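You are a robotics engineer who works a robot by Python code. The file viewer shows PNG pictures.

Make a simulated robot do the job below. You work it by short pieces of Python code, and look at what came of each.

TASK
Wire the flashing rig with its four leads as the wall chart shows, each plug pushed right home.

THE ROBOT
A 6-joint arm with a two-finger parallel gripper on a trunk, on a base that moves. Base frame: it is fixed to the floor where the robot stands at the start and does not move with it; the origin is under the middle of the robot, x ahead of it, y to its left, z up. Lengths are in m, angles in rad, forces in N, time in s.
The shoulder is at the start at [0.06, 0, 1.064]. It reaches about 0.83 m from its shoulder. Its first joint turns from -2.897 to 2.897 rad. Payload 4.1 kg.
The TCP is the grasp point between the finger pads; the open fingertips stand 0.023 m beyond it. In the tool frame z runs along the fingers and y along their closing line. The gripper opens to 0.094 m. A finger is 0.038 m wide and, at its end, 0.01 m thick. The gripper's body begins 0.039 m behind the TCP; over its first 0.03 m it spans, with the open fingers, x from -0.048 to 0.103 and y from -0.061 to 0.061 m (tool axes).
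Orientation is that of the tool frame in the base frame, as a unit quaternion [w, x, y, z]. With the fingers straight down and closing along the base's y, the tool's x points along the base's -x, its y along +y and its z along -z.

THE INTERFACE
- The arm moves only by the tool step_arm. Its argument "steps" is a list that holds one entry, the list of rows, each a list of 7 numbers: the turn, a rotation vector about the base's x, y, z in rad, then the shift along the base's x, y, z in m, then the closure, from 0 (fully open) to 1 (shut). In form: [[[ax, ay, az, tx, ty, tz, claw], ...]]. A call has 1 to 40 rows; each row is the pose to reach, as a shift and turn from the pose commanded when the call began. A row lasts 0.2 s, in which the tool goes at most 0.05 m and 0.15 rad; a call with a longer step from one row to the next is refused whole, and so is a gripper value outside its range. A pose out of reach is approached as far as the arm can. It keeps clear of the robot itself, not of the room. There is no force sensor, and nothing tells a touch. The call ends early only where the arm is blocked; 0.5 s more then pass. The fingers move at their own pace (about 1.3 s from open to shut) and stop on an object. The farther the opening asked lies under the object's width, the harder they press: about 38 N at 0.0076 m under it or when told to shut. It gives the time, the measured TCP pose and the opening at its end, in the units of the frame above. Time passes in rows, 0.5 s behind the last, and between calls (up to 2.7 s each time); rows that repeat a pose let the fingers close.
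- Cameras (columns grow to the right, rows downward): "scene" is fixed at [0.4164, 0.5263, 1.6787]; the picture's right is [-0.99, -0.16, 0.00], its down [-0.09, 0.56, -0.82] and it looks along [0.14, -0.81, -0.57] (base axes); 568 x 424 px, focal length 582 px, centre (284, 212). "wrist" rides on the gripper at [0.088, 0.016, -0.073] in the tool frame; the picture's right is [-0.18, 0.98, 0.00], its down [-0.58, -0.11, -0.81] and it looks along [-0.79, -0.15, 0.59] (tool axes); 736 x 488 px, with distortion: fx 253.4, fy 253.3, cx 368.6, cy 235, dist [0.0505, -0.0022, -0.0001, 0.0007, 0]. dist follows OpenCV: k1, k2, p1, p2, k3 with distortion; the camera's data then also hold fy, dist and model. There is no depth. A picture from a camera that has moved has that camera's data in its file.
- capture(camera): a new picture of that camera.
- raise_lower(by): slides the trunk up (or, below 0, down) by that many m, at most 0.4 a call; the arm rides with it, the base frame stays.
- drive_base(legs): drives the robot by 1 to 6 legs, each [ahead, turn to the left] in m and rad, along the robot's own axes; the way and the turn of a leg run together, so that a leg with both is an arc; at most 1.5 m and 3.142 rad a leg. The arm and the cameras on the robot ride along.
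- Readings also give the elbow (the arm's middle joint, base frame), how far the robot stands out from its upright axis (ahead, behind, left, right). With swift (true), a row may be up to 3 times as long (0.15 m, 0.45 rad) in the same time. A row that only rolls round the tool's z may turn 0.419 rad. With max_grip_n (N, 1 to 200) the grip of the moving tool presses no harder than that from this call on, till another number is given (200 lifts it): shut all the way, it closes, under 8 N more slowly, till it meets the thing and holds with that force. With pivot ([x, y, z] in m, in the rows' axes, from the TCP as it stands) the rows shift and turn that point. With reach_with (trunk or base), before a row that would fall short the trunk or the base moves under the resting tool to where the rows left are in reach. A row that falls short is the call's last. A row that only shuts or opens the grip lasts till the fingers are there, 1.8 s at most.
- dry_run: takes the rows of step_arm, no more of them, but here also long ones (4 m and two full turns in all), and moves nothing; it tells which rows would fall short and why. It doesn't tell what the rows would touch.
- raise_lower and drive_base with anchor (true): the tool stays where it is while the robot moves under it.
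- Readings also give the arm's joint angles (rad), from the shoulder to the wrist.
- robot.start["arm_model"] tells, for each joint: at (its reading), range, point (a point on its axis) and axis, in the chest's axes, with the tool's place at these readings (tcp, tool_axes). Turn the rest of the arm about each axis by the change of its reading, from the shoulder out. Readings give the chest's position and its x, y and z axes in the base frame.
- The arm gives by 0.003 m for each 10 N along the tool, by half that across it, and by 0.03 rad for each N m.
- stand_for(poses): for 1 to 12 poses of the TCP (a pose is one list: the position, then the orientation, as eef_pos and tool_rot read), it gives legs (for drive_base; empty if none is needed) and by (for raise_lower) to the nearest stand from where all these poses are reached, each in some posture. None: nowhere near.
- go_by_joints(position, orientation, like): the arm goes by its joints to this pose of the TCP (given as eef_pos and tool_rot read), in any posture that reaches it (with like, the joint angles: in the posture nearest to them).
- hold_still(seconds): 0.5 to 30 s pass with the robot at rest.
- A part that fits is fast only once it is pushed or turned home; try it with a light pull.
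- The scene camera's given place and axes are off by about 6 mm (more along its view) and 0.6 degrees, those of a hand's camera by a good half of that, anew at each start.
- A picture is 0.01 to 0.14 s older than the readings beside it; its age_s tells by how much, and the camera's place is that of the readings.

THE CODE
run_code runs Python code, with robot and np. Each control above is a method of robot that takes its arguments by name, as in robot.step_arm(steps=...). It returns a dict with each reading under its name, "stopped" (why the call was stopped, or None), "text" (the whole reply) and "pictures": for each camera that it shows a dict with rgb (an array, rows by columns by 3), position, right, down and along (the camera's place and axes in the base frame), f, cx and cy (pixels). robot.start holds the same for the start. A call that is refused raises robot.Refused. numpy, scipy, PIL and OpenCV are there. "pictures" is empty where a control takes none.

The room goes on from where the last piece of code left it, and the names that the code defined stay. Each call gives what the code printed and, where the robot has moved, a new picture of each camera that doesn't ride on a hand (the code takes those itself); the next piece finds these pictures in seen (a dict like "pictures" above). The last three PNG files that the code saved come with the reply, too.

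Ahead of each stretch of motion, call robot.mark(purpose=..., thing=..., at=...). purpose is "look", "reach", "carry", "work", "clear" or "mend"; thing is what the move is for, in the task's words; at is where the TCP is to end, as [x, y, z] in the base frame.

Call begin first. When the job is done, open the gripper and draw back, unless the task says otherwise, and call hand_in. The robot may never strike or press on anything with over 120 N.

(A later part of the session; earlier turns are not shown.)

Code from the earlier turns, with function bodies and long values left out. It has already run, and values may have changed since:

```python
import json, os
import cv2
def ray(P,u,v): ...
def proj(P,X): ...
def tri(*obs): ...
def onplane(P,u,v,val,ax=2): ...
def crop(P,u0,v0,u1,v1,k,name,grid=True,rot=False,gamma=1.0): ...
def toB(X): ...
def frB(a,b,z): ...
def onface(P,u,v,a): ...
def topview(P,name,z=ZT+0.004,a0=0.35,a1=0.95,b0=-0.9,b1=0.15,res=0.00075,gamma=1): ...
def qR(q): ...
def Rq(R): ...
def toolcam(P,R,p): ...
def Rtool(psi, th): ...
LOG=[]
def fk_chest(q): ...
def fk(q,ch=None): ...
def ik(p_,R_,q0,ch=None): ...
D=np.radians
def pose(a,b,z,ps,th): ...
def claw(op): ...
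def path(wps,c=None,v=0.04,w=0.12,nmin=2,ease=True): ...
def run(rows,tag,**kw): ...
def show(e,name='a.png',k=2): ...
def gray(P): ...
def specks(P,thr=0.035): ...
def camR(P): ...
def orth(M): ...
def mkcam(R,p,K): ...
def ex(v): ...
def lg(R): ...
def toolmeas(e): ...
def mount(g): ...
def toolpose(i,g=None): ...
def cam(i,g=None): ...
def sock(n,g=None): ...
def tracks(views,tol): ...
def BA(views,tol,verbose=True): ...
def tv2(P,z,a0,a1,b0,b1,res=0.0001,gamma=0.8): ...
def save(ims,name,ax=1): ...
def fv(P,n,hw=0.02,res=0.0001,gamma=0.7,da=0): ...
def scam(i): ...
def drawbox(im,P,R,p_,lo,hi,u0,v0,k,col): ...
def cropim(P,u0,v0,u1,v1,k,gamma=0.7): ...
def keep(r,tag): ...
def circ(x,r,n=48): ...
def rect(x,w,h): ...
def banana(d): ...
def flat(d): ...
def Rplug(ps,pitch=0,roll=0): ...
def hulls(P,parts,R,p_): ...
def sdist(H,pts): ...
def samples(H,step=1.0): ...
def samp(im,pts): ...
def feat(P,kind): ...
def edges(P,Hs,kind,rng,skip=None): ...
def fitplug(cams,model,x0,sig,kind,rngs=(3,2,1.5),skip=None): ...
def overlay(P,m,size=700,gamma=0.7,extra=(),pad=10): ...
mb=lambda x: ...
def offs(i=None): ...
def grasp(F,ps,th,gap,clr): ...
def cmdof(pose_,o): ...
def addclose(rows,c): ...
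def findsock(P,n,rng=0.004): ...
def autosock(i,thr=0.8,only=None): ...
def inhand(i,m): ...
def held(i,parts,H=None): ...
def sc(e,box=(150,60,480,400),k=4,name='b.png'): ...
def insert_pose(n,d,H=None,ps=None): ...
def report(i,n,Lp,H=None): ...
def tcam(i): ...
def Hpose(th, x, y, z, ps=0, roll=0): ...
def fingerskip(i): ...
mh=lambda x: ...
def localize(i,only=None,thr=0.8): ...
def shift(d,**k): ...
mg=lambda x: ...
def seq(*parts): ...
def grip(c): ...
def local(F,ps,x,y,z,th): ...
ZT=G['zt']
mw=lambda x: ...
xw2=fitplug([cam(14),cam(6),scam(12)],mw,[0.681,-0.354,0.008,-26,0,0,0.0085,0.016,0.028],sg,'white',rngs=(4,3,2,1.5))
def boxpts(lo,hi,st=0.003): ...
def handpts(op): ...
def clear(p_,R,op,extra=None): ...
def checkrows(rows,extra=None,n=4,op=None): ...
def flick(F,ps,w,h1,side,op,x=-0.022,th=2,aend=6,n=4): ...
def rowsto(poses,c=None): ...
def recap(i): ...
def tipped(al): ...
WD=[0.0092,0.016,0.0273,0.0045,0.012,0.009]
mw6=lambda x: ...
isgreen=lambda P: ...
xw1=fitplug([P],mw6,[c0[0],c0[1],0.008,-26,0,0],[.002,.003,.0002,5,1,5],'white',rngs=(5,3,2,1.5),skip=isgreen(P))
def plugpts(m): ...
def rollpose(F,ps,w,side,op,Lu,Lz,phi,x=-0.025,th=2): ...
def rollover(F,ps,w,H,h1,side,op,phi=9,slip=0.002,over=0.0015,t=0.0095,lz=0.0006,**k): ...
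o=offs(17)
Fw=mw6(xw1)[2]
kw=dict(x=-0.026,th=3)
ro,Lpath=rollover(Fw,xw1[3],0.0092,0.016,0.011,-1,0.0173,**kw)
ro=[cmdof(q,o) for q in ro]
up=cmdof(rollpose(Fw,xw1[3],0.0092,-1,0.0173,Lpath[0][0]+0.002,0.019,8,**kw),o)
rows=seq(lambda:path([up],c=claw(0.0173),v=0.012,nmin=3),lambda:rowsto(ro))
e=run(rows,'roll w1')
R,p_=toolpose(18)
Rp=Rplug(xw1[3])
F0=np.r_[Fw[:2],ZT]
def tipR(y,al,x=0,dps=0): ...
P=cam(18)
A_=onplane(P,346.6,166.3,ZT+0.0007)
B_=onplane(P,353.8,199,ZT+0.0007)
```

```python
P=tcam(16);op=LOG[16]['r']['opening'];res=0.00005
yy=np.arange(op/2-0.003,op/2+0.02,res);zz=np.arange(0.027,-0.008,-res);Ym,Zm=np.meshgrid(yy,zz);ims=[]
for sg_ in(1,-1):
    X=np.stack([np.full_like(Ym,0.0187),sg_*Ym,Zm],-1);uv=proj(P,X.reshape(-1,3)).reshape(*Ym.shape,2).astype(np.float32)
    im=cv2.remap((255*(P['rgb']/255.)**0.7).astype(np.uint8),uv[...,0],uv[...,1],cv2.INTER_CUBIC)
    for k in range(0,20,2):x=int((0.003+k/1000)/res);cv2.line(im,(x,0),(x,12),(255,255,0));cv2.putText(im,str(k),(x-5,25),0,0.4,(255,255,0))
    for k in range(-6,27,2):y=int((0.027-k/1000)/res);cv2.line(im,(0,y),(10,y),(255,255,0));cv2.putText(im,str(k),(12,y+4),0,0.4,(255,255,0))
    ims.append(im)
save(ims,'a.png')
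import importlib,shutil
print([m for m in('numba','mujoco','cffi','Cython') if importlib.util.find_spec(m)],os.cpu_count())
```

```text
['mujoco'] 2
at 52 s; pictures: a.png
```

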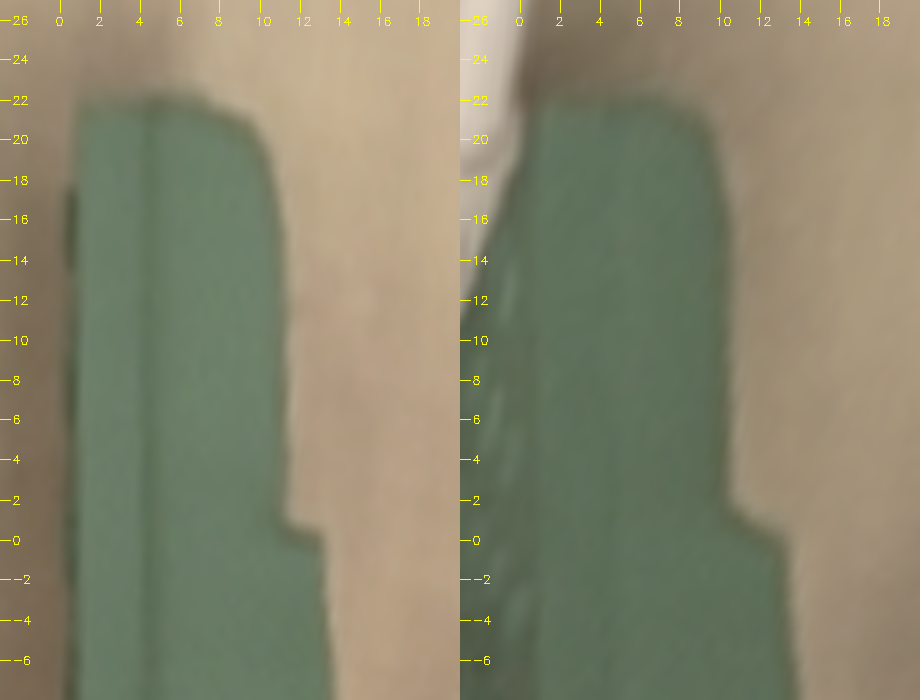

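```python
import mujoco, time
def toy(w,H,tau,mut,muf,phi0=0,mass=0.006,rr=0.0045,klat=0.3):
    W=mass*9.81;k=tau*1e-3*W/(np.pi/2)
    def fing(n,sg):
        t=0.0106
        return f'''<body name="{n}"><joint name="{n}" type="slide" axis="0 {sg} 0" damping="60"/><inertial pos="0 0 0" mass="0.1" diaginertia="1e-4 1e-4 1e-4"/>
        <geom name="{n}a" type="box" size="0.019 {(t-rr)/2} 0.015" pos="0 {sg*(t-rr)/2} 0.015"/>
        <geom name="{n}b" type="box" size="0.019 {t/2} {(0.03-rr)/2}" pos="0 {sg*t/2} {(0.03+rr)/2}"/>
        <geom name="{n}c" type="capsule" size="{rr} 0.010" euler="0 90 0" pos="0 {sg*(t-rr)} {rr}"/></body>'''
    pairs=''.join(f'<pair geom1="plug" geom2="{n}{c}" friction="{muf} {muf} 0 0 0" solref="0.004 1" solimp="0.95 0.99 0.001"/>' for n in('lead','trail') for c in'abc')
    pairs+=''.join(f'<pair geom1="tab" geom2="{n}{c}" friction="{muf} {muf} 0 0 0" solref="0.004 1"/>' for n in('lead','trail') for c in'ac')
    xml=f'''<mujoco><option timestep="0.001" cone="elliptic" impratio="20" integrator="implicitfast"/><default><geom contype="0" conaffinity="0"/></default><worldbody>
    <geom name="tab" type="plane" size="1 1 1"/>
    <body name="plug" pos="0 {-w/2} {H/2}"><joint name="py" type="slide" axis="0 1 0" stiffness="{klat}" damping="0.02" armature="0.002"/><joint name="pz" type="slide" axis="0 0 1" damping="0.02" armature="0.002"/><joint name="pr" type="hinge" axis="-1 0 0" stiffness="{k}" damping="8e-6" armature="5e-7"/>
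    <geom name="plug" type="box" size="0.0137 {w/2} {H/2}" mass="{mass}"/></body>
    <body name="hand" gravcomp="1"><joint name="hy" type="slide" axis="0 1 0" damping="250"/><joint name="hz" type="slide" axis="0 0 1" damping="180"/><joint name="hr" type="hinge" axis="1 0 0" damping="1.5" armature="0.01"/><inertial pos="0 0 0" mass="2" diaginertia="0.01 0.01 0.01"/>{fing('lead',1)}{fing('trail',-1)}</body>
    </worldbody><contact><pair geom1="plug" geom2="tab" friction="{mut} {mut} 0 0 0" solref="0.004 1" solimp="0.95 0.99 0.001"/>{pairs}</contact>
    <actuator><position joint="hy" kp="6700"/><position joint="hz" kp="3300"/><position joint="hr" kp="33"/><position joint="lead" kp="10000" forcerange="-38 38"/><position joint="trail" kp="10000" forcerange="-38 38"/></actuator>
    <equality><joint joint1="lead" joint2="trail" solref="0.003 1" solimp="0.99 0.999 0.001"/></equality></mujoco>'''.replace('<body name="lead">','<body name="lead" gravcomp="1">').replace('<body name="trail">','<body name="trail" gravcomp="1">')
    return mujoco.MjModel.from_xml_string(xml)
def simrows(m,rows,w,H,err=(0,0),trace=False):
    """rows: (u,z of the point midway between the fingertips, roll deg, opening, seconds)"""
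    d=mujoco.MjData(m);f=lambda r:np.array([r[0]+err[0],r[1]+err[1],np.radians(r[2]),r[3]/2,r[3]/2]);c=f(rows[0]);d.qpos[3:8]=c;d.ctrl[:]=c;out=[]
    for r_ in rows[1:]:
        c1=f(r_);n=int(r_[4]/0.005)
        for j in range(n):
            d.ctrl[:]=c+(c1-c)*(j+1)/n;mujoco.mj_step(m,d,5)
        c=c1;out.append(np.r_[np.degrees(d.qpos[2]),1000*d.qpos[0],1000*(d.qpos[1]+H/2),1000*(d.qpos[3:5]-c[:2]),2000*d.qpos[6]])
    return np.array(out)
def tipR_rows(pts,op): return [(u+op/2,z,0,op,0.2) for u,z in pts]
w_,H_=0.0092,0.016
arc1=[(-0.0122,0.0112)]+[(0.01434*np.sin(D(a)),0.01434*np.cos(D(a))+0.0007) for a in np.linspace(-40,6,5)];arc1+=[arc1[-1]]*2
arc2=[(0.0023+0.0145*np.sin(D(a)),0.0145*np.cos(D(a))+0.0007) for a in(8,22,36,36,36)]
arc3=[(0.0126,0.0095),(0.0126,0.0095),(0.0074,0.0167),(-0.0026,0.0197),(-0.0026,0.0197),(-0.0026,0.0197)]
def Lrows(L,phi,op,dz=0): return [(u-op/2*np.cos(D(phi)),z+dz-op/2*np.sin(D(phi)),phi,op,0.2) for u,z in L]
t0=time.time()
for tau in(6,9,12,18,30):
    for mut in(0.4,0.6,0.8,1.0):
        m=toy(w_,H_,tau,mut,1.0);a=simrows(m,tipR_rows(arc1+arc2+arc3,0.03),w_,H_);b=simrows(m,Lrows(list(Lpath)+[Lpath[-1]]*2,9,0.0173,0.0005),w_,H_)
        print(tau,mut,'try1',np.round(a[6,:2]),np.round(a[11,:2]),np.round(a[-1,:2]),'try2',np.round(b[-1],1))
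print(time.time()-t0)
```

```text
6 0.4 try1 [41.  7.] [90. 13.] [90. 13.] try2 [90.  16.1  4.6 -0.   0.  17.3]
6 0.6 try1 [42.  7.] [90. 13.] [90. 13.] try2 [90.  16.1  4.6 -0.   0.  17.3]
6 0.8 try1 [43.  7.] [90. 13.] [90. 13.] try2 [90.  16.1  4.6 -0.   0.  17.3]
6 1.0 try1 [43.  7.] [90. 13.] [90. 13.] try2 [90.  16.   4.6 -0.1  0.1 17.3]
9 0.4 try1 [41.  7.] [74. 12.] [-0.  0.] try2 [90.  16.1  4.6 -0.   0.  17.3]
9 0.6 try1 [42.  7.] [75. 11.] [-0.  0.] try2 [90.  16.1  4.6 -0.   0.  17.3]
9 0.8 try1 [43.  7.] [75. 11.] [-0.  0.] try2 [90.  16.1  4.6 -0.   0.  17.3]
9 1.0 try1 [43.  7.] [75. 11.] [-0.  0.] try2 [90.  16.   4.6 -0.   0.1 17.3]
12 0.4 try1 [40.  7.] [74. 12.] [ 0. -0.] try2 [74.1 16.8  6.6 -0.   0.  17.3]
12 0.6 try1 [42.  7.] [74. 11.] [ 0. -0.] try2 [90.  16.1  4.6 -0.   0.  17.3]
12 0.8 try1 [43.  7.] [75. 11.] [-0.  0.] try2 [90.  16.1  4.6 -0.   0.  17.3]
12 1.0 try1 [43.  7.] [75. 11.] [-0.  0.] try2 [90.  16.1  4.6 -0.   0.  17.3]
18 0.4 try1 [38.  7.] [72. 13.] [-0.  0.] try2 [59.  17.2  8.1 -0.   0.  17.3]
18 0.6 try1 [42.  7.] [74. 11.] [ 0. -0.] try2 [58.8 17.2  8.1 -0.  -0.  17.4]
18 0.8 try1 [43.  7.] [75. 11.] [ 0. -0.] try2 [59.3 17.2  8.  -0.  -0.  17.3]
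18 1.0 try1 [43.  7.] [75. 11.] [-0.  0.] try2 [90.  16.1  4.6 -0.   0.  17.3]
30 0.4 try1 [ 0. 11.] [ 0. 20.] [-0. 22.] try2 [78.8 28.5  6.1 -0.   0.  17.3]
30 0.6 try1 [41.  7.] [72. 13.] [-0. 10.] try2 [83.5 23.2  5.5 -0.   0.  17.3]
30 0.8 try1 [43.  7.] [73. 12.] [-0.  2.] try2 [58.  17.2  8.1 -0.   0.  17.4]
30 1.0 try1 [43.  7.] [75. 11.] [-0.  0.] try2 [59.4 17.3  8.  -0.   0.  17.3]
2.95564866065979
at 52 s; pictures: none, as the robot has not moved
```

```python
res_=[]
for tau in(12,20,30,45,70):
  for mut in(0.3,0.45,0.6,0.8,1.0):
    for muf in(0.7,1.0,1.5):
      for rr in(0.001,0.0045):
        m=toy(w_,H_,tau,mut,muf,rr=rr);a=simrows(m,tipR_rows(arc1+arc2+arc3,0.03),w_,H_);b=simrows(m,Lrows(list(Lpath)+[Lpath[-1]]*2,9,0.0173,0.0005),w_,H_)
        e1=abs(a[6,0]-37)/3+abs(a[6,1]-8)+abs(a[11,0]-73)/3+abs(a[11,1]-14)+abs(a[-1,1]-3.9)/2
        res_.append((e1,tau,mut,muf,rr,np.round(a[6,:2]),np.round(a[11,:2]),np.round(a[-1,:2]),np.round(b[-1],1)))
for x in sorted(res_,key=lambda t:t[0])[:10]:print(np.round(x[0],1),*x[1:])
print('---- try2 with finger held up or upright')
for x in res_:
    if x[-1][4]>2 or x[-1][0]<30 or x[-1][0]>120:print(np.round(x[0],1),*x[1:])
```

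```text
4.8 20 0.45 1.0 0.0045 [39.  7.] [72. 13.] [-0.  0.] [58.8 17.2  8.1 -0.   0.  17.4]
5.0 20 0.45 1.0 0.001 [40.  7.] [73. 13.] [-0.  0.] [58.5 17.2  8.1  0.   0.  17.4]
5.0 20 0.45 1.5 0.001 [41.  7.] [73. 12.] [-0.  6.] [81.5 25.6  5.7 -0.   0.  17.3]
5.0 20 0.45 1.5 0.0045 [41.  7.] [73. 12.] [-0.  6.] [80.5 26.7  5.8 -0.   0.  17.3]
5.2 30 0.6 0.7 0.0045 [42.  7.] [73. 12.] [-0.  3.] [57.8 17.2  8.2 -0.  -0.  17.5]
5.2 30 0.6 0.7 0.001 [42.  7.] [73. 12.] [-0.  3.] [57.6 17.2  8.2 -0.  -0.  17.5]
5.5 20 0.45 0.7 0.0045 [40.  7.] [73. 12.] [-0.  1.] [58.6 17.2  8.1 -0.  -0.  17.4]
5.8 20 0.45 0.7 0.001 [40.  7.] [74. 12.] [-0.  1.] [58.5 17.2  8.1 -0.   0.  17.4]
5.9 30 1.0 1.5 0.0045 [43.  7.] [73. 12.] [-0.  2.] [79.6 16.5  6.  -0.   0.  17.3]
5.9 30 1.0 1.5 0.001 [43.  7.] [73. 12.] [-0.  2.] [77.4 16.7  6.2 -0.   0.  17.3]
---- try2 with finger held up or upright
54.3 12 0.3 0.7 0.001 [ 0. 11.] [ 0. 20.] [-0. 22.] [ 0.  40.1  8.  -0.   0.  17.3]
54.1 12 0.3 1.0 0.001 [ 1. 11.] [ 0. 20.] [-0. 22.] [ 0.  40.1  8.  -0.   0.  17.3]
52.8 12 0.3 1.5 0.001 [ 3. 10.] [ 0. 20.] [-0. 22.] [ 0.  40.1  8.  -0.   0.  17.3]
54.3 20 0.3 0.7 0.001 [ 0. 11.] [ 0. 20.] [-0. 22.] [ 0.  40.1  8.  -0.   0.  17.3]
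54.3 20 0.3 0.7 0.0045 [ 0. 11.] [ 0. 20.] [-0. 22.] [ 0.  39.6  8.  -0.   0.  17.3]
54.3 20 0.3 1.0 0.001 [ 0. 11.] [ 0. 20.] [-0. 22.] [ 0.  40.1  8.  -0.   0.  17.3]
54.3 20 0.3 1.0 0.0045 [ 0. 11.] [ 0. 20.] [-0. 22.] [ 0.  39.6  8.  -0.   0.  17.3]
54.3 20 0.3 1.5 0.001 [ 0. 11.] [ 0. 20.] [-0. 22.] [ 0.  40.1  8.  -0.   0.  17.3]
54.3 20 0.3 1.5 0.0045 [ 0. 11.] [ 0. 20.] [-0. 22.] [ 0.1 38.9  7.9 -0.2  1.7 17.2]
54.3 30 0.3 0.7 0.001 [ 0. 11.] [ 0. 20.] [-0. 22.] [ 0.  40.1  8.  -0.   0.  17.3]
54.3 30 0.3 0.7 0.0045 [ 0. 11.] [ 0. 20.] [-0. 22.] [ 0.  39.6  8.  -0.   0.  17.3]
54.3 30 0.3 1.0 0.001 [ 0. 11.] [ 0. 20.] [-0. 22.] [ 0.  40.1  8.  -0.   0.  17.3]
54.3 30 0.3 1.0 0.0045 [ 0. 11.] [ 0. 20.] [-0. 22.] [ 0.  39.6  8.  -0.   0.  17.3]
54.3 30 0.3 1.5 0.001 [ 0. 11.] [ 0. 20.] [-0. 22.] [ 0.  40.1  8.  -0.   0.  17.3]
54.3 30 0.3 1.5 0.0045 [ 0. 11.] [ 0. 20.] [-0. 22.] [ 0.1 38.9  7.9 -0.3  1.7 17.2]
6.0 30 0.8 1.5 0.001 [43.  7.] [73. 12.] [-0.  7.] [142.   22.3   8.9   0.1   1.9  17.5]
54.3 45 0.3 0.7 0.001 [ 0. 11.] [ 0. 20.] [-0. 22.] [ 0.  40.1  8.  -0.   0.  17.3]
54.3 45 0.3 0.7 0.0045 [ 0. 11.] [ 0. 20.] [-0. 22.] [ 0.3 39.6  8.  -0.   0.  17.3]
54.3 45 0.3 1.0 0.001 [ 0. 11.] [ 0. 20.] [-0. 22.] [ 0.  40.1  8.  -0.   0.  17.3]
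54.3 45 0.3 1.0 0.0045 [ 0. 11.] [ 0. 20.] [-0. 22.] [ 0.  39.6  8.  -0.   0.  17.3]
54.3 45 0.3 1.5 0.001 [ 0. 11.] [ 0. 20.] [-0. 22.] [ 0.  40.1  8.  -0.   0.  17.3]
54.3 45 0.3 1.5 0.0045 [ 0. 11.] [ 0. 20.] [-0. 22.] [ 0.1 38.8  7.9 -0.3  1.7 17.2]
52.3 45 0.45 0.7 0.001 [ 4. 10.] [ 0. 20.] [-0. 22.] [ 0.1 40.1  8.  -0.   0.  17.3]
53.6 45 0.45 1.0 0.001 [ 2. 10.] [ 0. 20.] [-0. 22.] [ 0.  40.1  8.  -0.   0.  17.3]
54.3 45 0.45 1.5 0.001 [ 0. 11.] [ 0. 20.] [-0. 22.] [ 0.  40.1  8.  -0.   0.  17.3]
54.3 70 0.3 0.7 0.001 [ 0. 11.] [ 0. 20.] [-0. 22.] [ 0.  40.1  8.  -0.   0.  17.3]
54.3 70 0.3 0.7 0.0045 [ 0. 11.] [ 0. 20.] [-0. 22.] [ 0.  39.6  8.  -0.   0.  17.3]
54.3 70 0.3 1.0 0.001 [ 0. 11.] [ 0. 20.] [-0. 22.] [ 0.  40.1  8.  -0.   0.  17.3]
54.3 70 0.3 1.0 0.0045 [ 0. 11.] [ 0. 20.] [-0. 22.] [ 0.  39.6  8.  -0.   0.  17.3]
54.3 70 0.3 1.5 0.001 [ 0. 11.] [ 0. 20.] [-0. 22.] [ 0.  40.1  8.  -0.   0.  17.3]
54.3 70 0.3 1.5 0.0045 [ 0. 11.] [ 0. 20.] [-0. 22.] [ 0.1 38.9  7.9 -0.3  1.7 17.2]
53.4 70 0.45 0.7 0.001 [ 2. 10.] [ 0. 20.] [-0. 22.] [ 0.  40.1  8.  -0.   0.  17.3]
53.4 70 0.45 0.7 0.0045 [ 2. 10.] [ 0. 20.] [-0. 22.] [ 4.1 39.1  8.3 -0.   0.  17.3]
54.0 70 0.45 1.0 0.001 [ 1. 11.] [ 0. 20.] [-0. 22.] [ 0.  40.1  8.  -0.   0.  17.3]
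54.0 70 0.45 1.0 0.0045 [ 1. 11.] [ 0. 20.] [-0. 22.] [ 2.8 39.2  8.2 -0.   0.  17.3]
54.3 70 0.45 1.5 0.001 [ 0. 11.] [ 0. 20.] [-0. 22.] [ 0.  40.1  8.  -0.   0.  17.3]
54.3 70 0.45 1.5 0.0045 [ 0. 11.] [ 0. 20.] [-0. 22.] [ 0.8 38.5  7.9 -0.4  1.9 17.1]
10.8 70 0.6 1.0 0.0045 [35.  7.] [71. 13.] [-0. 20.] [29.9 37.   9.2 -0.   0.3 17.3]
at 52 s; pictures: none, as the robot has not moved
```

```python
def toy2(w,H,tau,mut,muf,rr,rollf):
    m=toy(w,H,tau,mut,muf,rr=rr)
    if rollf>0:
        for k in range(m.npair):
            n1=mujoco.mj_id2name(m,mujoco.mjtObj.mjOBJ_GEOM,m.pair_geom1[k]);n2=mujoco.mj_id2name(m,mujoco.mjtObj.mjOBJ_GEOM,m.pair_geom2[k])
            if 'plug' in(n1,n2) and 'tab' not in(n1,n2): m.pair_dim[k]=6;m.pair_friction[k,2:]=rollf
    return m
def sim2(m,rows,H,err=(0,0),lag=0.12):
    d=mujoco.MjData(m);f=lambda r:np.array([r[0]+err[0],r[1]+err[1],np.radians(r[2]),r[3]/2,r[3]/2]);c=f(rows[0]);d.qpos[3:8]=c;d.ctrl[:]=c;out=[];y=c.copy()
    for r_ in rows[1:]:
        c1=f(r_);n=int(r_[4]/0.01)
        for j in range(n):
            y+=(c+(c1-c)*(j+1)/n-y)*(0.01/lag);d.ctrl[:]=y;mujoco.mj_step(m,d,10)
        c=c1;out.append(np.r_[np.degrees(d.qpos[2]),1000*d.qpos[0],1000*(d.qpos[1]+H/2),1000*(d.qpos[3:5]-y[:2]),2000*d.qpos[6],np.degrees(d.qpos[5]),1000*d.qpos[4]])
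    return np.array(out)
# which settings agree with try 1 (with arm lag, rolling friction)?
cands=[]
for tau in(10,15,20,30,45):
  for mut in(0.35,0.45,0.55,0.7,0.9):
    for muf in(0.8,1.0,1.4):
      for rollf in(0,0.002,0.005):
        m=toy2(w_,H_,tau,mut,muf,0.0045,rollf);a=sim2(m,tipR_rows(arc1+[arc1[-1]]+arc2+[arc2[-1]]+arc3+[arc3[-1]],0.03),H_)
        e1=abs(a[7,0]-37)/3+abs(a[7,1]-8)+abs(a[13,0]-73)/3+abs(a[13,1]-14)+abs(a[-1,1]-3.9)/2+abs(a[-1,0])/5
        cands.append((e1,tau,mut,muf,rollf,np.round(a[7,:2],1),np.round(a[13,:2],1),np.round(a[-1,:2],1)))
cands.sort(key=lambda t:t[0])
for x in cands[:25]:
    m=toy2(w_,H_,*x[1:4],0.0045,x[4]);b=sim2(m,Lrows(list(Lpath)+[Lpath[-1]]*3,9,0.0173,0.0005),H_)
    b2=sim2(m,Lrows([(-0.0012,0.019),(-0.007,0.019),(-0.016,0.019),(-0.0196,0.019)]+list(Lpath)+[Lpath[-1]]*3,9,0.0173,0.0005),H_,lag=0.2)
    print(round(x[0],1),*x[1:],'| clean start',np.round(b[-1,:5],1),'| with approach',np.round(b2[-1,:5],1))
```

```text
2.8 30 0.55 0.8 0.002 [35.6  7.6] [72.2 12.9] [-0.   2.8] | clean start [59.1 17.2  8.1 -0.  -0. ] | with approach [57.9 16.9  8.1 -0.1  0. ]
3.1 10 0.7 0.8 0.005 [36.5  7.5] [72.6 12.7] [-0.   1.9] | clean start [90.  16.1  4.6 -0.   0. ] | with approach [89.9 15.8  4.6 -0.1  0. ]
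3.1 10 0.7 1.0 0.005 [35.3  7.6] [72.2 13. ] [-0.   2.2] | clean start [90.  16.1  4.6 -0.   0. ] | with approach [90.  15.7  4.6 -0.1  0. ]
3.2 15 0.7 0.8 0.005 [35.9  7.6] [72.3 12.8] [-0.  2.] | clean start [75.8 16.7  6.4 -0.   0. ] | with approach [73.5 16.5  6.7 -0.1  0. ]
3.2 10 0.45 0.8 0 [37.   7.5] [72.8 12.6] [-0.   1.6] | clean start [90.  16.1  4.6 -0.   0. ] | with approach [90.  15.8  4.6 -0.1  0. ]
3.2 10 0.45 0.8 0.002 [34.5  7.7] [71.9 13.1] [-0.   2.3] | clean start [90.  16.1  4.6 -0.   0. ] | with approach [89.9 15.8  4.6 -0.1  0. ]
3.2 20 0.7 0.8 0.005 [34.7  7.7] [71.8 13.1] [-0.   2.3] | clean start [59.5 17.2  8.  -0.  -0. ] | with approach [59.5 16.9  8.  -0.1 -0. ]
3.2 15 0.7 1.0 0.005 [34.9  7.6] [72. 13.] [-0.   2.2] | clean start [80.  16.5  5.9 -0.   0. ] | with approach [78.4 16.3  6.1 -0.1  0. ]
3.3 15 0.55 1.0 0.002 [36.8  7.5] [72.7 12.6] [-0.   1.3] | clean start [59.5 17.2  8.  -0.  -0. ] | with approach [59.6 16.9  8.  -0.1 -0. ]
3.4 20 0.7 1.0 0.005 [34.5  7.7] [71.8 13.1] [-0.   2.2] | clean start [59.4 17.2  8.  -0.  -0. ] | with approach [59.4 16.9  8.  -0.1 -0. ]
3.4 30 0.55 1.0 0.002 [33.7  7.7] [71.4 13.2] [-0.   5.3] | clean start [57.3 17.1  8.2 -0.   0.1] | with approach [85.8 17.4  5.2 -0.1  0. ]
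3.4 20 0.55 1.0 0.002 [36.7  7.5] [72.7 12.6] [-0.   1.3] | clean start [58.8 17.2  8.1 -0.  -0. ] | with approach [59.1 16.9  8.1 -0.1  0. ]
3.4 30 0.7 0.8 0.005 [32.9  7.8] [71.  13.4] [-0.   2.7] | clean start [58.8 17.2  8.1 -0.  -0. ] | with approach [58.2 16.9  8.1 -0.1  0. ]
3.5 15 0.45 0.8 0.002 [31.4  8. ] [70.6 13.7] [-0.   2.8] | clean start [59.3 17.2  8.  -0.  -0. ] | with approach [59.1 16.9  8.1 -0.1  0. ]
3.5 10 0.45 1.0 0.002 [32.2  7.9] [71.  13.6] [-0.   2.4] | clean start [90.  16.1  4.6 -0.   0. ] | with approach [70.6 32.8  7.  -0.1  0. ]
3.5 15 0.45 0.8 0 [36.2  7.5] [72.5 12.8] [-0.   1.1] | clean start [59.2 17.2  8.  -0.  -0. ] | with approach [59.3 16.9  8.  -0.1 -0. ]
3.6 45 0.9 1.4 0.005 [36.8  7.3] [72.4 12.5] [-0.   1.7] | clean start [58.7 17.2  8.1 -0.   0. ] | with approach [58.2 16.9  8.1 -0.1  0. ]
3.6 10 0.55 1.4 0.002 [35.9  7.5] [72.5 12.8] [-0.   1.2] | clean start [90.  16.1  4.6 -0.   0. ] | with approach [82.5 16.1  5.6 -0.1  0. ]
3.6 30 0.7 1.0 0.005 [32.8  7.8] [70.9 13.4] [-0.   2.5] | clean start [59.3 17.2  8.  -0.  -0. ] | with approach [58.3 16.9  8.1 -0.1  0. ]
3.6 20 0.45 0.8 0 [34.4  7.7] [71.7 13.2] [-0.   1.5] | clean start [58.5 17.2  8.1 -0.  -0. ] | with approach [59.3 16.9  8.  -0.1 -0. ]
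3.7 10 0.45 1.0 0 [35.7  7.6] [72.4 12.9] [-0.   0.9] | clean start [90.  16.1  4.6 -0.   0. ] | with approach [73.1 31.9  6.7 -0.1  0. ]
3.7 10 0.7 1.4 0.005 [32.1  7.8] [71.  13.5] [-0.   2.3] | clean start [90.  16.   4.6 -0.   0.1] | with approach [84.8 16.   5.3 -0.1  0. ]
3.8 10 0.55 1.0 0.002 [37.9  7.4] [73.1 12.4] [-0.   1.3] | clean start [90.  16.1  4.6 -0.   0. ] | with approach [90.  15.8  4.6 -0.1  0. ]
3.9 15 0.45 1.0 0 [35.7  7.6] [72.4 12.9] [-0.   0.5] | clean start [59.4 17.2  8.  -0.  -0. ] | with approach [73.9 31.5  6.6 -0.1  0. ]
4.0 15 0.55 1.4 0.002 [34.9  7.6] [72.1 13. ] [-0.   0.9] | clean start [75.4 16.8  6.5 -0.   0. ] | with approach [59.6 16.9  8.  -0.1  0. ]
at 52 s; pictures: none, as the robot has not moved
```

```python
ap=[(-0.0012,0.019),(-0.0056,0.019),(-0.0145,0.019),(-0.0196,0.019)]
for x in cands[:10]:
    out=[]
    for rr,lag in((0.0005,0.08),(0.0005,0.2),(0.002,0.2)):
        m=toy2(w_,H_,*x[1:4],rr,x[4]);b2=sim2(m,Lrows(ap+list(Lpath)+[Lpath[-1]]*3,9,0.0173,0.0),H_,lag=lag);out.append(np.round(b2[-1,:5],1))
    print(x[1:5],*out)
```

```text
(30, 0.55, 0.8, 0.002) [60.8 17.1  7.9 -0.   0. ] [83.2 27.3  5.5 -0.1  0. ] [60.8 16.8  7.9 -0.1  0. ]
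(10, 0.7, 0.8, 0.005) [88.2 16.2  4.8 -0.   0. ] [85.  25.8  5.3 -0.1  0. ] [90.  15.8  4.6 -0.1  0. ]
(10, 0.7, 1.0, 0.005) [84.7 16.3  5.3 -0.   0. ] [81.7 28.5  5.7 -0.1  0. ] [90.  15.8  4.6 -0.1  0. ]
(15, 0.7, 0.8, 0.005) [75.6 16.7  6.4 -0.   0. ] [84.9 25.8  5.3 -0.1  0. ] [76.3 16.3  6.4 -0.1  0. ]
(10, 0.45, 0.8, 0) [76.7 16.6  6.3 -0.   0. ] [ 1.8 37.2  7.8 -1.   4.3] [90.  15.8  4.6 -0.1  0. ]
(10, 0.45, 0.8, 0.002) [87.8 17.6  4.9 -0.   0. ] [ 1.8 37.2  7.8 -1.   4.3] [90.  15.8  4.6 -0.1  0. ]
(20, 0.7, 0.8, 0.005) [61.3 17.1  7.9 -0.  -0. ] [79.7 30.6  6.  -0.1  0. ] [61.5 16.8  7.9 -0.1 -0. ]
(15, 0.7, 1.0, 0.005) [74.6 16.7  6.6 -0.   0. ] [81.7 28.4  5.7 -0.1  0. ] [79.6 16.1  6.  -0.1  0. ]
(15, 0.55, 1.0, 0.002) [61.4 17.1  7.9 -0.   0. ] [87.  21.   5.  -0.1  0. ] [61.6 16.8  7.9 -0.1 -0. ]
(20, 0.7, 1.0, 0.005) [61.3 17.1  7.9 -0.   0. ] [84.5 26.2  5.3 -0.1  0. ] [61.5 16.8  7.9 -0.1 -0. ]
at 52 s; pictures: none, as the robot has not moved
```

```python
PS_=[x[1:5] for x in cands[:25]]
def Lplan(w,H,h1,op,phi,slip,over,lz,t=0.0103,rise=0.0):
    e_=np.array([np.cos(D(phi)),np.sin(D(phi))]);rad=np.hypot(w,h1);a0=-np.degrees(np.arctan2(w,h1))
    O=[(-w-0.003,h1-0.0005)]+[(rad*np.sin(D(a0+al))+slip*min(1,al/30),rad*np.cos(D(a0+al))+rise*np.sin(D(al*180/76))) for al in(0,19,38,57,76)]
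    L=[np.array(o_)-t*e_ for o_ in O];uend=slip+op*e_[0]+over
    L+=[np.array([u,w+lz]) for u in np.linspace(L[-1][0],uend,4)[1:]]
    return L
def finish(L,phi,op,w,H,zlow,unroll=True):
    r0=Lrows([L[-1]],phi,op)[0]
    ph=0 if unroll else phi;zl=zlow+(op/2+0.0103)*np.sin(D(ph))
    return [r0,r0,(r0[0],(r0[1]+zl)/2,(phi+ph)/2+0.0,op,0.2),(r0[0],zl,ph,op,0.2),(r0[0],zl,ph,op,0.2),(r0[0],zl,ph,0.005,0.4),(r0[0],zl,ph,0.005,0.2),(r0[0],zl+0.02,ph,0.005,0.4)]
def evalplan(w,H,L,phi,op,zlow,sets,errs=((0,0),(0.0007,0.0005),(-0.0007,-0.0005)),rrs=(0.0005,0.0045),verbose=False,unroll=True):
    rows=Lrows([L[0]]+L,phi,op)+finish(L,phi,op,w,H,zlow,unroll);ok=[];out=[]
    for ps_ in sets:
        for rr in rrs:
            m=toy2(w,H,*ps_[:3],rr,ps_[3])
            for er in errs:
                a=sim2(m,rows,H,er);rel=a[-1,0]+a[-1,6];good=abs(rel-90)<4 and a[-1,2]>15;ok.append(good);out.append((ps_,rr,er,np.round(a[len(L)+1,:2]),round(rel),round(a[-1,2])))
    if verbose:
        for g_,o_ in zip(ok,out):
            if not g_:print('   ',*o_)
    return np.mean(ok)
t0=time.time()
for phi,op,lz in((9,0.0173,0.0006),(12,0.0173,0.0006),(12,0.0178,0.0012),(14,0.0178,0.0015)):
    L=Lplan(w_,H_,0.011,op,phi,0.002,0.003,lz);print(phi,op,lz,evalplan(w_,H_,L,phi,op,0.001,PS_[::2],verbose=(phi==12 and lz<0.001)),round(time.time()-t0))
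```

```text
9 0.0173 0.0006 0.6153846153846154 8
    (10, 0.45, 0.8, 0) 0.0005 (-0.0007, -0.0005) [90. 18.] 75 7
    (20, 0.7, 0.8, 0.005) 0.0005 (0, 0) [60. 18.] 85 18
    (20, 0.7, 0.8, 0.005) 0.0005 (0.0007, 0.0005) [59. 19.] 85 18
    (20, 0.7, 0.8, 0.005) 0.0005 (-0.0007, -0.0005) [62. 17.] 85 18
    (20, 0.7, 0.8, 0.005) 0.0045 (0, 0) [60. 18.] 85 18
    (20, 0.7, 0.8, 0.005) 0.0045 (0.0007, 0.0005) [59. 19.] 85 18
    (20, 0.7, 0.8, 0.005) 0.0045 (-0.0007, -0.0005) [62. 17.] 85 18
    (15, 0.55, 1.0, 0.002) 0.0005 (-0.0007, -0.0005) [90. 18.] 74 6
    (30, 0.55, 1.0, 0.002) 0.0005 (0, 0) [87. 23.] 73 7
    (30, 0.55, 1.0, 0.002) 0.0005 (0.0007, 0.0005) [85. 23.] 71 7
    (30, 0.55, 1.0, 0.002) 0.0005 (-0.0007, -0.0005) [89. 22.] 72 7
    (30, 0.7, 0.8, 0.005) 0.0005 (0, 0) [60. 18.] 84 18
    (30, 0.7, 0.8, 0.005) 0.0005 (0.0007, 0.0005) [59. 19.] 85 18
    (30, 0.7, 0.8, 0.005) 0.0005 (-0.0007, -0.0005) [62. 17.] 85 18
    (30, 0.7, 0.8, 0.005) 0.0045 (0, 0) [61. 18.] 85 18
    (30, 0.7, 0.8, 0.005) 0.0045 (0.0007, 0.0005) [58. 19.] 85 18
    (30, 0.7, 0.8, 0.005) 0.0045 (-0.0007, -0.0005) [61. 17.] 84 18
    (10, 0.45, 1.0, 0.002) 0.0005 (-0.0007, -0.0005) [89. 22.] 92 5
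    (45, 0.9, 1.4, 0.005) 0.0045 (0, 0) [59. 18.] 86 18
    (45, 0.9, 1.4, 0.005) 0.0045 (0.0007, 0.0005) [58. 19.] 86 18
    (45, 0.9, 1.4, 0.005) 0.0045 (-0.0007, -0.0005) [62. 17.] 86 18
    (30, 0.7, 1.0, 0.005) 0.0005 (0, 0) [60. 18.] 85 18
    (30, 0.7, 1.0, 0.005) 0.0005 (0.0007, 0.0005) [58. 19.] 86 18
    (30, 0.7, 1.0, 0.005) 0.0005 (-0.0007, -0.0005) [61. 17.] 85 18
    (30, 0.7, 1.0, 0.005) 0.0045 (0, 0) [60. 18.] 85 18
    (30, 0.7, 1.0, 0.005) 0.0045 (0.0007, 0.0005) [58. 19.] 85 18
    (30, 0.7, 1.0, 0.005) 0.0045 (-0.0007, -0.0005) [62. 17.] 85 18
    (10, 0.45, 1.0, 0) 0.0005 (-0.0007, -0.0005) [90. 21.] 76 6
    (15, 0.55, 1.4, 0.002) 0.0005 (-0.0007, -0.0005) [89. 22.] 75 6
12 0.0173 0.0006 0.6282051282051282 15
12 0.0178 0.0012 0.32051282051282054 25
14 0.0178 0.0015 0.3076923076923077 32
at 52 s; pictures: none, as the robot has not moved
```

```python
def finish(L,phi,op,w,H,zlow,unroll=True):
    r0=Lrows([L[-1]],phi,op)[0];zl=zlow+(op/2+0.0103)*np.sin(D(phi));oc=H-0.0008
    return [r0,r0,(r0[0],zl,phi,op,0.2),(r0[0],zl,phi,op,0.2),(r0[0],zl,phi,oc,0.2),(r0[0],zlow,0,oc,0.4),(r0[0],zlow,0,0.005,0.3),(r0[0],zlow+0.02,0,0.005,0.3)]
def evalplan(w,H,L,phi,op,zlow,sets,errs=((0,0),(0.0005,0.0004),(-0.0005,-0.0004)),rrs=(0.0005,0.0045),verbose=False):
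    rows=Lrows([L[0]]+L,phi,op)+finish(L,phi,op,w,H,zlow);ok=[];out=[];cg=[]
    for ps_ in sets:
        for rr in rrs:
            m=toy2(w,H,*ps_[:3],rr,ps_[3])
            for er in errs:
                a=sim2(m,rows,H,er);rel=a[-1,0]+a[-1,6];good=abs(rel-90)<3 and a[-1,2]>15;ok.append(good);cg.append(abs(rel-90)<12 and a[-1,2]>15);out.append((ps_,rr,er,np.round(a[len(L)+1,:2]),round(rel),round(a[-1,2])))
    if verbose:
        for g_,o_ in zip(cg,out):
            if not g_:print('   ',*o_)
    return round(np.mean(cg),2),round(np.mean(ok),2)
t0=time.time()
for phi in(9,13):
  for op in(0.0168,0.0174):
    for lz in(0.0006,0.0012):
      for over in(0.003,0.007):
        L=Lplan(w_,H_,0.011,op,phi,0.002,over,lz,rise=0.0003);L[5][1]=max(L[5][1],w_+lz+0.0005)
        print(phi,op,lz,over,evalplan(w_,H_,L,phi,op,0.0008,PS_[::3]),round(time.time()-t0))
```

```text
9 0.0168 0.0006 0.003 (np.float64(0.0), np.float64(0.0)) 5
9 0.0168 0.0006 0.007 (np.float64(0.0), np.float64(0.0)) 10
9 0.0168 0.0012 0.003 (np.float64(0.0), np.float64(0.0)) 15
9 0.0168 0.0012 0.007 (np.float64(0.0), np.float64(0.0)) 20
9 0.0174 0.0006 0.003 (np.float64(0.0), np.float64(0.0)) 25
9 0.0174 0.0006 0.007 (np.float64(0.0), np.float64(0.0)) 31
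9 0.0174 0.0012 0.003 (np.float64(0.0), np.float64(0.0)) 35
9 0.0174 0.0012 0.007 (np.float64(0.0), np.float64(0.0)) 40
13 0.0168 0.0006 0.003 (np.float64(0.0), np.float64(0.0)) 45
13 0.0168 0.0006 0.007 (np.float64(0.0), np.float64(0.0)) 51
13 0.0168 0.0012 0.003 (np.float64(0.0), np.float64(0.0)) 56
13 0.0168 0.0012 0.007 (np.float64(0.0), np.float64(0.0)) 62
13 0.0174 0.0006 0.003 (np.float64(0.0), np.float64(0.0)) 68
13 0.0174 0.0006 0.007 (np.float64(0.0), np.float64(0.0)) 73
13 0.0174 0.0012 0.003 (np.float64(0.0), np.float64(0.0)) 78
13 0.0174 0.0012 0.007 (np.float64(0.0), np.float64(0.0)) 83
at 52 s; pictures: none, as the robot has not moved
```

```python
L=Lplan(w_,H_,0.011,0.0173,9,0.002,0.003,0.0006);rows=Lrows([L[0]]+L,9,0.0173)+finish(L,9,0.0173,w_,H_,0.0008)
print(np.round(sim2(toy2(w_,H_,20,0.55,1.0,0.0045,0.002),rows,H_),1))
```

```text
[[ 0.   0.   8.   0.   0.  17.3  9.   7.5]
 [ 0.   0.   8.  -0.4 -0.1 17.3  9.   7.7]
 [ 5.9  0.9  8.4 -0.8 -0.5 17.3  9.   8.9]
 [24.9  3.8  9.2 -0.8 -0.3 17.3  9.  10.5]
 [43.4  6.8  9.  -0.8  0.1 17.3  9.  11. ]
 [62.   9.5  7.8 -0.7  0.5 17.3  9.  10.1]
 [78.4 11.7  6.1 -1.1  0.2 17.3  9.   8.9]
 [85.8 12.9  5.2 -1.1  0.  17.3  9.   8.5]
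 [86.1 13.2  5.1 -1.2  0.  17.3  9.   8.5]
 [60.8 17.7  7.9 -0.3 -0.  17.4  9.   8.4]
 [60.8 18.5  7.9 -0.  -0.  17.4  9.   8.4]
 [66.4 18.3  7.4 -0.   0.9 17.3  9.   6.8]
 [70.7 17.8  7.   0.   0.3 17.3  9.   4.4]
 [71.5 17.8  6.9 -0.   0.3 17.   9.   4.1]
 [78.5 18.5  5.9  0.3  1.6 16.7  3.2  3.2]
 [83.3 18.7  5.3  0.5  1.7 15.8  0.2  2.5]
 [85.6 18.3 13.8 -0.  -2.9 15.6  0.  11.1]]
at 52 s; pictures: none, as the robot has not moved
```

```python
def sim2(m,rows,H,err=(0,0),lag=0.12):
    d=mujoco.MjData(m);f=lambda r:np.array([r[0]+err[0],r[1]+err[1],np.radians(r[2]),r[3]/2,r[3]/2]);c=f(rows[0]);d.qpos[3:8]=c;d.ctrl[:]=c;out=[];y=c.copy()
    for r_ in rows[1:]:
        c1=f(r_);n=int(r_[4]/0.01);Fm=r_[5] if len(r_)>5 else 38;m.actuator_forcerange[3:5]=[-Fm,38]
        for j in range(n):
            y+=(c+(c1-c)*(j+1)/n-y)*(0.01/lag);d.ctrl[:]=y;mujoco.mj_step(m,d,10)
        c=c1;out.append(np.r_[np.degrees(d.qpos[2]),1000*d.qpos[0],1000*(d.qpos[1]+H/2),1000*(d.qpos[3:5]-y[:2]),2000*d.qpos[6],np.degrees(d.qpos[5]),1000*d.qpos[4]])
    return np.array(out)
def finish(L,phi,op,w,H,zlow,Fl=3):
    r0=Lrows([L[-1]],phi,op)[0]
    return [r0,r0,(r0[0],r0[1]-0.002,phi,op,0.2),(r0[0],r0[1]-0.002,phi,0.005,0.3,Fl),(r0[0],zlow,0,0.005,0.5,Fl),(r0[0],zlow,0,0.005,0.2,Fl),(r0[0],zlow,0,0.005,0.2),(r0[0],zlow+0.03,0,0.005,0.3)]
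t0=time.time()
for phi in(9,13):
  for op in(0.0168,0.0174):
    for lz in(0.0006,0.0012):
      for over in(0.003,0.007):
        L=Lplan(w_,H_,0.011,op,phi,0.002,over,lz,rise=0.0003);L[5][1]=max(L[5][1],w_+lz+0.0005)
        print(phi,op,lz,over,*evalplan(w_,H_,L,phi,op,-0.0005,PS_[::3]),round(time.time()-t0))
```

```text
9 0.0168 0.0006 0.003 0.94 0.94 6
9 0.0168 0.0006 0.007 0.96 0.96 11
9 0.0168 0.0012 0.003 0.65 0.65 17
9 0.0168 0.0012 0.007 0.69 0.69 22
9 0.0174 0.0006 0.003 0.96 0.96 28
9 0.0174 0.0006 0.007 0.96 0.96 33
9 0.0174 0.0012 0.003 0.57 0.57 38
9 0.0174 0.0012 0.007 0.59 0.59 44
13 0.0168 0.0006 0.003 0.91 0.91 49
13 0.0168 0.0006 0.007 0.94 0.94 55
13 0.0168 0.0012 0.003 0.83 0.83 60
13 0.0168 0.0012 0.007 0.89 0.89 65
13 0.0174 0.0006 0.003 0.93 0.93 71
13 0.0174 0.0006 0.007 0.96 0.96 76
13 0.0174 0.0012 0.003 0.91 0.91 82
13 0.0174 0.0012 0.007 0.93 0.93 87
at 52 s; pictures: none, as the robot has not moved
```

```python
def Aplan(w,H,d,op,phi,pre,back,Fl=3,zend=0.0005,als=(0,15,30,45,60,72),acl=72):
    """leading inner tip edge on the top face, d from the leading edge; rows for the model"""
    L=[(-d,H+0.003),(-d,H-pre),(-d,H-pre)]+[((H-pre)*np.sin(D(a))-d*np.cos(D(a))-back*a/72,(H-pre)*np.cos(D(a))+d*np.sin(D(a))) for a in als[1:]]
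    rows=Lrows(L,phi,op);r0=rows[-1];rows+=[r0,(r0[0],r0[1],phi,0.005,0.3,Fl)]
    u=r0[0]+0.0008
    return rows+[(u,zend,0,0.005,0.5,Fl),(u,zend,0,0.005,0.2,Fl),(u,zend,0,0.005,0.2),(u,zend+0.03,0,0.005,0.3)]
SETS=[(12,0.4,1.0,0),(20,0.45,0.8,0),(20,0.55,1.0,0.002),(30,0.4,0.8,0.002),(15,0.7,1.0,0.005),(40,0.6,1.4,0.002),(20,0.35,0.65,0)]
def evalrows(w,H,rows,sets=SETS,errs=((0,0),(0.0008,0.0004),(-0.0008,-0.0004),(0.0008,-0.0004),(-0.0008,0.0004)),verbose=False):
    ok=[]
    for ps_ in sets:
        m=toy2(w,H,*ps_[:3],0.002,ps_[3])
        for er in errs:
            a=sim2(m,rows,H,er);rel=a[-1,0]+a[-1,6];good=abs(rel-90)<3 and a[-1,2]>15;ok.append(good)
            if verbose and not good:print('   ',ps_,er,np.round(a[:,0]).astype(int).tolist(),round(a[-1,2]))
    return round(float(np.mean(ok)),2)
t0=time.time()
for d in(0.002,0.0035):
  for phi in(0,10):
    for op in(0.0175,0.0182):
      for pre in(0.001,0.002):
        print('white',d,phi,op,pre,evalrows(w_,H_,Aplan(w_,H_,d,op,phi,pre,0.0)),round(time.time()-t0))
```

```text
white 0.002 0 0.0175 0.001 0.0 3
white 0.002 0 0.0175 0.002 0.0 6
white 0.002 0 0.0182 0.001 0.0 9
white 0.002 0 0.0182 0.002 0.0 13
white 0.002 10 0.0175 0.001 0.11 16
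white 0.002 10 0.0175 0.002 0.03 18
white 0.002 10 0.0182 0.001 0.0 21
white 0.002 10 0.0182 0.002 0.0 23
white 0.0035 0 0.0175 0.001 0.0 27
white 0.0035 0 0.0175 0.002 0.0 30
white 0.0035 0 0.0182 0.001 0.0 34
white 0.0035 0 0.0182 0.002 0.0 37
white 0.0035 10 0.0175 0.001 0.14 40
white 0.0035 10 0.0175 0.002 0.17 43
white 0.0035 10 0.0182 0.001 0.2 46
white 0.0035 10 0.0182 0.002 0.09 49
at 52 s; pictures: none, as the robot has not moved
```

```python
for d,phi,op in((0.002,0,0.0182),(0.0035,10,0.0182)):
    rows=Aplan(w_,H_,d,op,phi,0.001,0.0)
    print(np.round(sim2(toy2(w_,H_,20,0.55,1.0,0.002,0.002),rows,H_),1))
```

```text
[[ 0.   0.   8.   0.   0.7 18.2 -0.  17.5]
 [ 0.1  0.   8.   0.   0.6 18.2  0.  15.9]
 [ 5.4  0.8  8.3 -0.6  0.9 18.2  0.  15.9]
 [17.9  2.7  8.9 -0.6  1.1 18.2  0.  15.6]
 [31.8  4.9  9.1 -0.4  1.3 18.3  0.  14.3]
 [47.5  6.5  8.8 -0.4  1.1 18.2  0.  11.8]
 [25.3  3.1  9.1 -0.6  1.4 18.4 -0.   9.4]
 [22.9  3.9  9.  -0.6  2.1 18.6 -0.1  8.9]
 [ 0.   9.   8.  -0.   0.   9.5 -0.   6.6]
 [ 0.1  9.5  7.9 -0.3  2.1  9.1 -0.   3.9]
 [ 0.   9.6  7.9 -0.3  2.   9.2 -0.   2.7]
 [ 0.1  9.6  7.9 -0.3  2.1  8.9 -0.   2.6]
 [ 0.   9.9 21.2 -0.  -4.4  8.9  0.  15.9]]
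[[ 0.   0.   8.  -0.   0.7 18.2 10.  16. ]
 [ 0.1  0.   8.   0.   0.6 18.2 10.  14.3]
 [ 5.3  0.8  8.3 -0.6  0.8 18.2 10.  14.5]
 [17.7  2.7  8.9 -0.6  1.  18.2 10.  14.5]
 [31.4  4.8  9.1 -0.5  1.2 18.3 10.  13.5]
 [45.3  7.   8.8 -0.3  1.3 18.4 10.  11.6]
 [ 1.3  3.   8.1 -0.4  0.6 18.2 10.   8.4]
 [-0.   4.2  8.  -0.1  0.2 18.2 10.   6.8]
 [-0.3  8.   8.   0.   0.1 10.7 10.   6.5]
 [-2.4  9.1  8.  -0.2  2.3  9.2  2.9  4.1]
 [-0.4  9.3  7.9 -0.2  1.9  9.2  0.5  2.6]
 [-0.   9.4  7.9 -0.2  2.1  8.9  0.1  2.6]
 [ 0.   9.6 21.2 -0.  -4.4  8.9  0.  15.9]]
at 52 s; pictures: none, as the robot has not moved
```

```python
t0=time.time()
for d in(0.002,0.0035):
  for phi in(0,10):
    for back in(0.004,0.008):
      for op in(0.0175,0.0182):
        print('white',d,phi,back,op,evalrows(w_,H_,Aplan(w_,H_,d,op,phi,0.0005,back)),round(time.time()-t0))
print(np.round(sim2(toy2(w_,H_,20,0.55,1.0,0.002,0.002),Aplan(w_,H_,0.0035,0.0178,10,0.0005,0.006),H_),1))
```

```text
white 0.002 0 0.004 0.0175 0.0 3
white 0.002 0 0.004 0.0182 0.14 6
white 0.002 0 0.008 0.0175 0.0 9
white 0.002 0 0.008 0.0182 0.0 12
white 0.002 10 0.004 0.0175 0.0 15
white 0.002 10 0.004 0.0182 0.2 18
white 0.002 10 0.008 0.0175 0.03 22
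white 0.002 10 0.008 0.0182 0.06 25
white 0.0035 0 0.004 0.0175 0.0 29
white 0.0035 0 0.004 0.0182 0.06 33
white 0.0035 0 0.008 0.0175 0.0 36
white 0.0035 0 0.008 0.0182 0.0 39
white 0.0035 10 0.004 0.0175 0.23 42
white 0.0035 10 0.004 0.0182 0.29 45
white 0.0035 10 0.008 0.0175 0.09 48
white 0.0035 10 0.008 0.0182 0.09 52
[[ 0.   0.   8.  -0.   0.6 17.8 10.  16.2]
 [ 0.   0.   8.  -0.   0.2 17.8 10.  14.4]
 [ 3.9  0.6  8.2 -0.4  0.3 17.8 10.  14.6]
 [12.6  1.9  8.7 -0.5  0.7 17.8 10.  14.6]
 [22.   3.4  9.  -0.4  1.5 17.9 10.  14.2]
 [31.7  4.8  9.  -0.1  2.6 18.1 10.1 13.2]
 [41.   6.2  8.7  0.5  3.8 18.5 10.1 11.8]
 [-2.6 -0.9  8.2 -0.   0.7 17.8 10.   7.5]
 [ 0.   2.7  8.  -0.   0.  10.7 10.   6.6]
 [-2.7  3.7  8.  -0.2  2.3  9.2  2.9  4.1]
 [-0.4  4.   7.9 -0.2  1.9  9.2  0.5  2.7]
 [-0.   4.1  7.9 -0.2  2.1  8.9  0.1  2.6]
 [ 0.   4.3 21.2 -0.  -4.4  8.9  0.  15.9]]
at 52 s; pictures: none, as the robot has not moved
```

```python
def trace(m,rows,H,t0,t1,lag=0.12,every=3):
    d=mujoco.MjData(m);f=lambda r:np.array([r[0],r[1],np.radians(r[2]),r[3]/2,r[3]/2]);c=f(rows[0]);d.qpos[3:8]=c;d.ctrl[:]=c;y=c.copy();k=0;F6=np.zeros(6)
    for r_ in rows[1:]:
        c1=f(r_);n=int(r_[4]/0.01);m.actuator_forcerange[3:5]=[-(r_[5] if len(r_)>5 else 38),38]
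        for j in range(n):
            y+=(c+(c1-c)*(j+1)/n-y)*(0.01/lag);d.ctrl[:]=y;mujoco.mj_step(m,d,10);k+=1
            if t0<d.time<t1 and k%every==0:
                cs={}
                for i in range(d.ncon):
                    ct=d.contact[i];mujoco.mj_contactForce(m,d,i,F6);nm=mujoco.mj_id2name(m,5,ct.geom1)+'-'+mujoco.mj_id2name(m,5,ct.geom2)
                    cs[nm]=(np.round(1000*ct.pos[1:],1).tolist(),np.round(ct.frame[1:3],2).tolist(),round(F6[0],2),round(np.hypot(F6[1],F6[2]),2))
                print(round(d.time,2),round(np.degrees(d.qpos[2]),1),cs)
        c=c1
trace(toy2(w_,H_,20,0.55,1.0,0.002,0.002),Aplan(w_,H_,0.0035,0.0178,10,0.0005,0.003),H_,0.9,1.6)
```

```text
0.9 21.2 {'tab-plug': ([0.0, -0.0], [0.0, 1.0], np.float64(1.27), np.float64(0.06)), 'plug-leada': ([2.8, 16.0], [0.36, 0.93], np.float64(1.18), np.float64(0.39))}
0.93 23.0 {'tab-plug': ([0.0, -0.0], [0.0, 1.0], np.float64(1.36), np.float64(0.11)), 'plug-leada': ([3.3, 15.9], [0.39, 0.92], np.float64(1.27), np.float64(0.42))}
0.96 24.7 {'tab-plug': ([0.0, -0.1], [0.0, 1.0], np.float64(1.45), np.float64(0.17)), 'plug-leada': ([3.8, 15.7], [0.42, 0.91], np.float64(1.36), np.float64(0.44))}
0.99 26.5 {'tab-plug': ([0.0, -0.1], [0.0, 1.0], np.float64(1.53), np.float64(0.23)), 'plug-leada': ([4.3, 15.6], [0.45, 0.9], np.float64(1.44), np.float64(0.47))}
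1.02 28.3 {'tab-plug': ([-0.0, -0.1], [0.0, 1.0], np.float64(1.61), np.float64(0.29)), 'plug-leada': ([4.8, 15.4], [0.47, 0.88], np.float64(1.53), np.float64(0.49))}
1.05 30.1 {'tab-plug': ([-0.0, -0.1], [0.0, 1.0], np.float64(1.71), np.float64(0.37)), 'plug-leada': ([5.3, 15.2], [0.5, 0.87], np.float64(1.64), np.float64(0.53))}
1.08 31.9 {'tab-plug': ([-0.0, -0.1], [0.0, 1.0], np.float64(1.84), np.float64(0.46)), 'plug-leada': ([5.8, 15.0], [0.53, 0.85], np.float64(1.78), np.float64(0.57))}
1.11 33.7 {'tab-plug': ([-0.0, -0.1], [0.0, 1.0], np.float64(1.97), np.float64(0.56)), 'plug-leada': ([6.3, 14.8], [0.55, 0.83], np.float64(1.92), np.float64(0.61))}
1.14 35.5 {'tab-plug': ([-0.0, -0.1], [0.0, 1.0], np.float64(2.1), np.float64(0.67)), 'plug-leada': ([6.7, 14.6], [0.58, 0.81], np.float64(2.07), np.float64(0.65))}
1.17 37.3 {'tab-plug': ([-0.0, -0.1], [0.0, 1.0], np.float64(2.22), np.float64(0.79)), 'plug-leada': ([7.2, 14.3], [0.61, 0.8], np.float64(2.22), np.float64(0.7))}
1.2 39.2 {'tab-plug': ([-0.1, -0.1], [0.0, 1.0], np.float64(2.33), np.float64(0.92)), 'plug-leada': ([7.7, 14.1], [0.63, 0.78], np.float64(2.36), np.float64(0.74))}
1.23 41.0 {'tab-plug': ([-0.1, -0.1], [0.0, 1.0], np.float64(2.43), np.float64(1.06)), 'plug-leada': ([8.1, 13.8], [0.66, 0.76], np.float64(2.51), np.float64(0.78))}
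1.26 42.8 {'tab-plug': ([-0.1, -0.1], [0.0, 1.0], np.float64(2.55), np.float64(1.21)), 'plug-leada': ([8.6, 13.5], [0.68, 0.73], np.float64(2.67), np.float64(0.82))}
1.29 44.6 {'tab-plug': ([-0.1, -0.1], [0.0, 1.0], np.float64(2.66), np.float64(1.37)), 'plug-leada': ([9.0, 13.2], [0.7, 0.71], np.float64(2.84), np.float64(0.87))}
1.32 46.5 {'tab-plug': ([-0.2, -0.1], [0.0, 1.0], np.float64(2.67), np.float64(1.47)), 'plug-leada': ([9.4, 12.9], [0.72, 0.69], np.float64(2.89), np.float64(0.88))}
1.35 45.6 {'tab-plug': ([-1.5, -0.0], [0.0, 1.0], np.float64(0.03), np.float64(0.01))}
1.38 34.9 {'tab-plug': ([-1.6, -0.0], [0.0, 1.0], np.float64(0.04), np.float64(0.01))}
1.41 13.9 {'tab-plug': ([0.1, -0.0], [0.0, 1.0], np.float64(0.18), np.float64(0.1))}
1.44 0.4 {'tab-plug': ([1.5, -0.0], [0.0, 1.0], np.float64(0.05), np.float64(0.02))}
1.47 0.1 {'tab-plug': ([1.6, -0.0], [0.0, 1.0], np.float64(0.03), np.float64(0.01))}
1.5 0.0 {}
1.53 0.0 {'tab-plug': ([1.9, -0.0], [0.0, 1.0], np.float64(0.02), np.float64(0.0))}
1.56 0.0 {'tab-plug': ([2.0, -0.0], [0.0, 1.0], np.float64(0.02), np.float64(0.0))}
1.59 -0.0 {'tab-plug': ([2.1, -0.0], [0.0, 1.0], np.float64(0.06), np.float64(0.03)), 'plug-traila': ([-7.1, 5.5], [-1.0, 0.0], np.float64(0.1), np.float64(0.1))}
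at 52 s; pictures: none, as the robot has not moved
```

```python
wg,Hg=0.0125,0.0146
t0=time.time()
for h1 in(0.0085,0.0105,0.012):
  for slip in(0.001,0.003):
    for rise in(0,0.0008):
        L=Lplan(wg,Hg,h1,0.0166,13,slip,0.006,0.0008,rise=rise);L[5][1]=max(L[5][1],wg+0.0013)
        print(h1,slip,rise,[evalplan(wg,Hg,L,13,0.0166,-0.0005,[ps_],errs=((0,0),(0.0005,0.0004),(-0.0005,-0.0004)))[1] .item() for ps_ in[(12,0.45,1.0,0),(20,0.45,0.8,0),(20,0.55,1.0,0.002),(12,0.55,0.8,0.002),(15,0.7,1.0,0.005),(30,0.7,1.0,0)]],round(time.time()-t0))
```

```text
0.0085 0.001 0 [0.17, 0.0, 0.0, 0.5, 0.5, 0.33] 3
0.0085 0.001 0.0008 [0.5, 0.0, 0.17, 0.83, 0.17, 0.33] 7
0.0085 0.003 0 [0.0, 0.0, 0.0, 0.5, 0.5, 0.17] 11
0.0085 0.003 0.0008 [0.33, 0.0, 0.0, 0.5, 0.67, 0.0] 15
0.0105 0.001 0 [0.0, 0.0, 0.0, 0.33, 0.0, 0.17] 18
0.0105 0.001 0.0008 [0.5, 0.17, 0.0, 0.83, 0.5, 0.17] 22
0.0105 0.003 0 [0.0, 0.0, 0.0, 0.33, 0.0, 0.33] 26
0.0105 0.003 0.0008 [0.0, 0.0, 0.0, 0.33, 0.5, 0.17] 31
0.012 0.001 0 [0.0, 0.0, 0.0, 0.17, 0.5, 0.17] 35
0.012 0.001 0.0008 [0.0, 0.0, 0.0, 0.5, 0.33, 0.33] 39
0.012 0.003 0 [0.0, 0.0, 0.0, 0.0, 0.17, 0.17] 43
0.012 0.003 0.0008 [0.0, 0.0, 0.17, 0.33, 0.5, 0.17] 47
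at 52 s; pictures: none, as the robot has not moved
```

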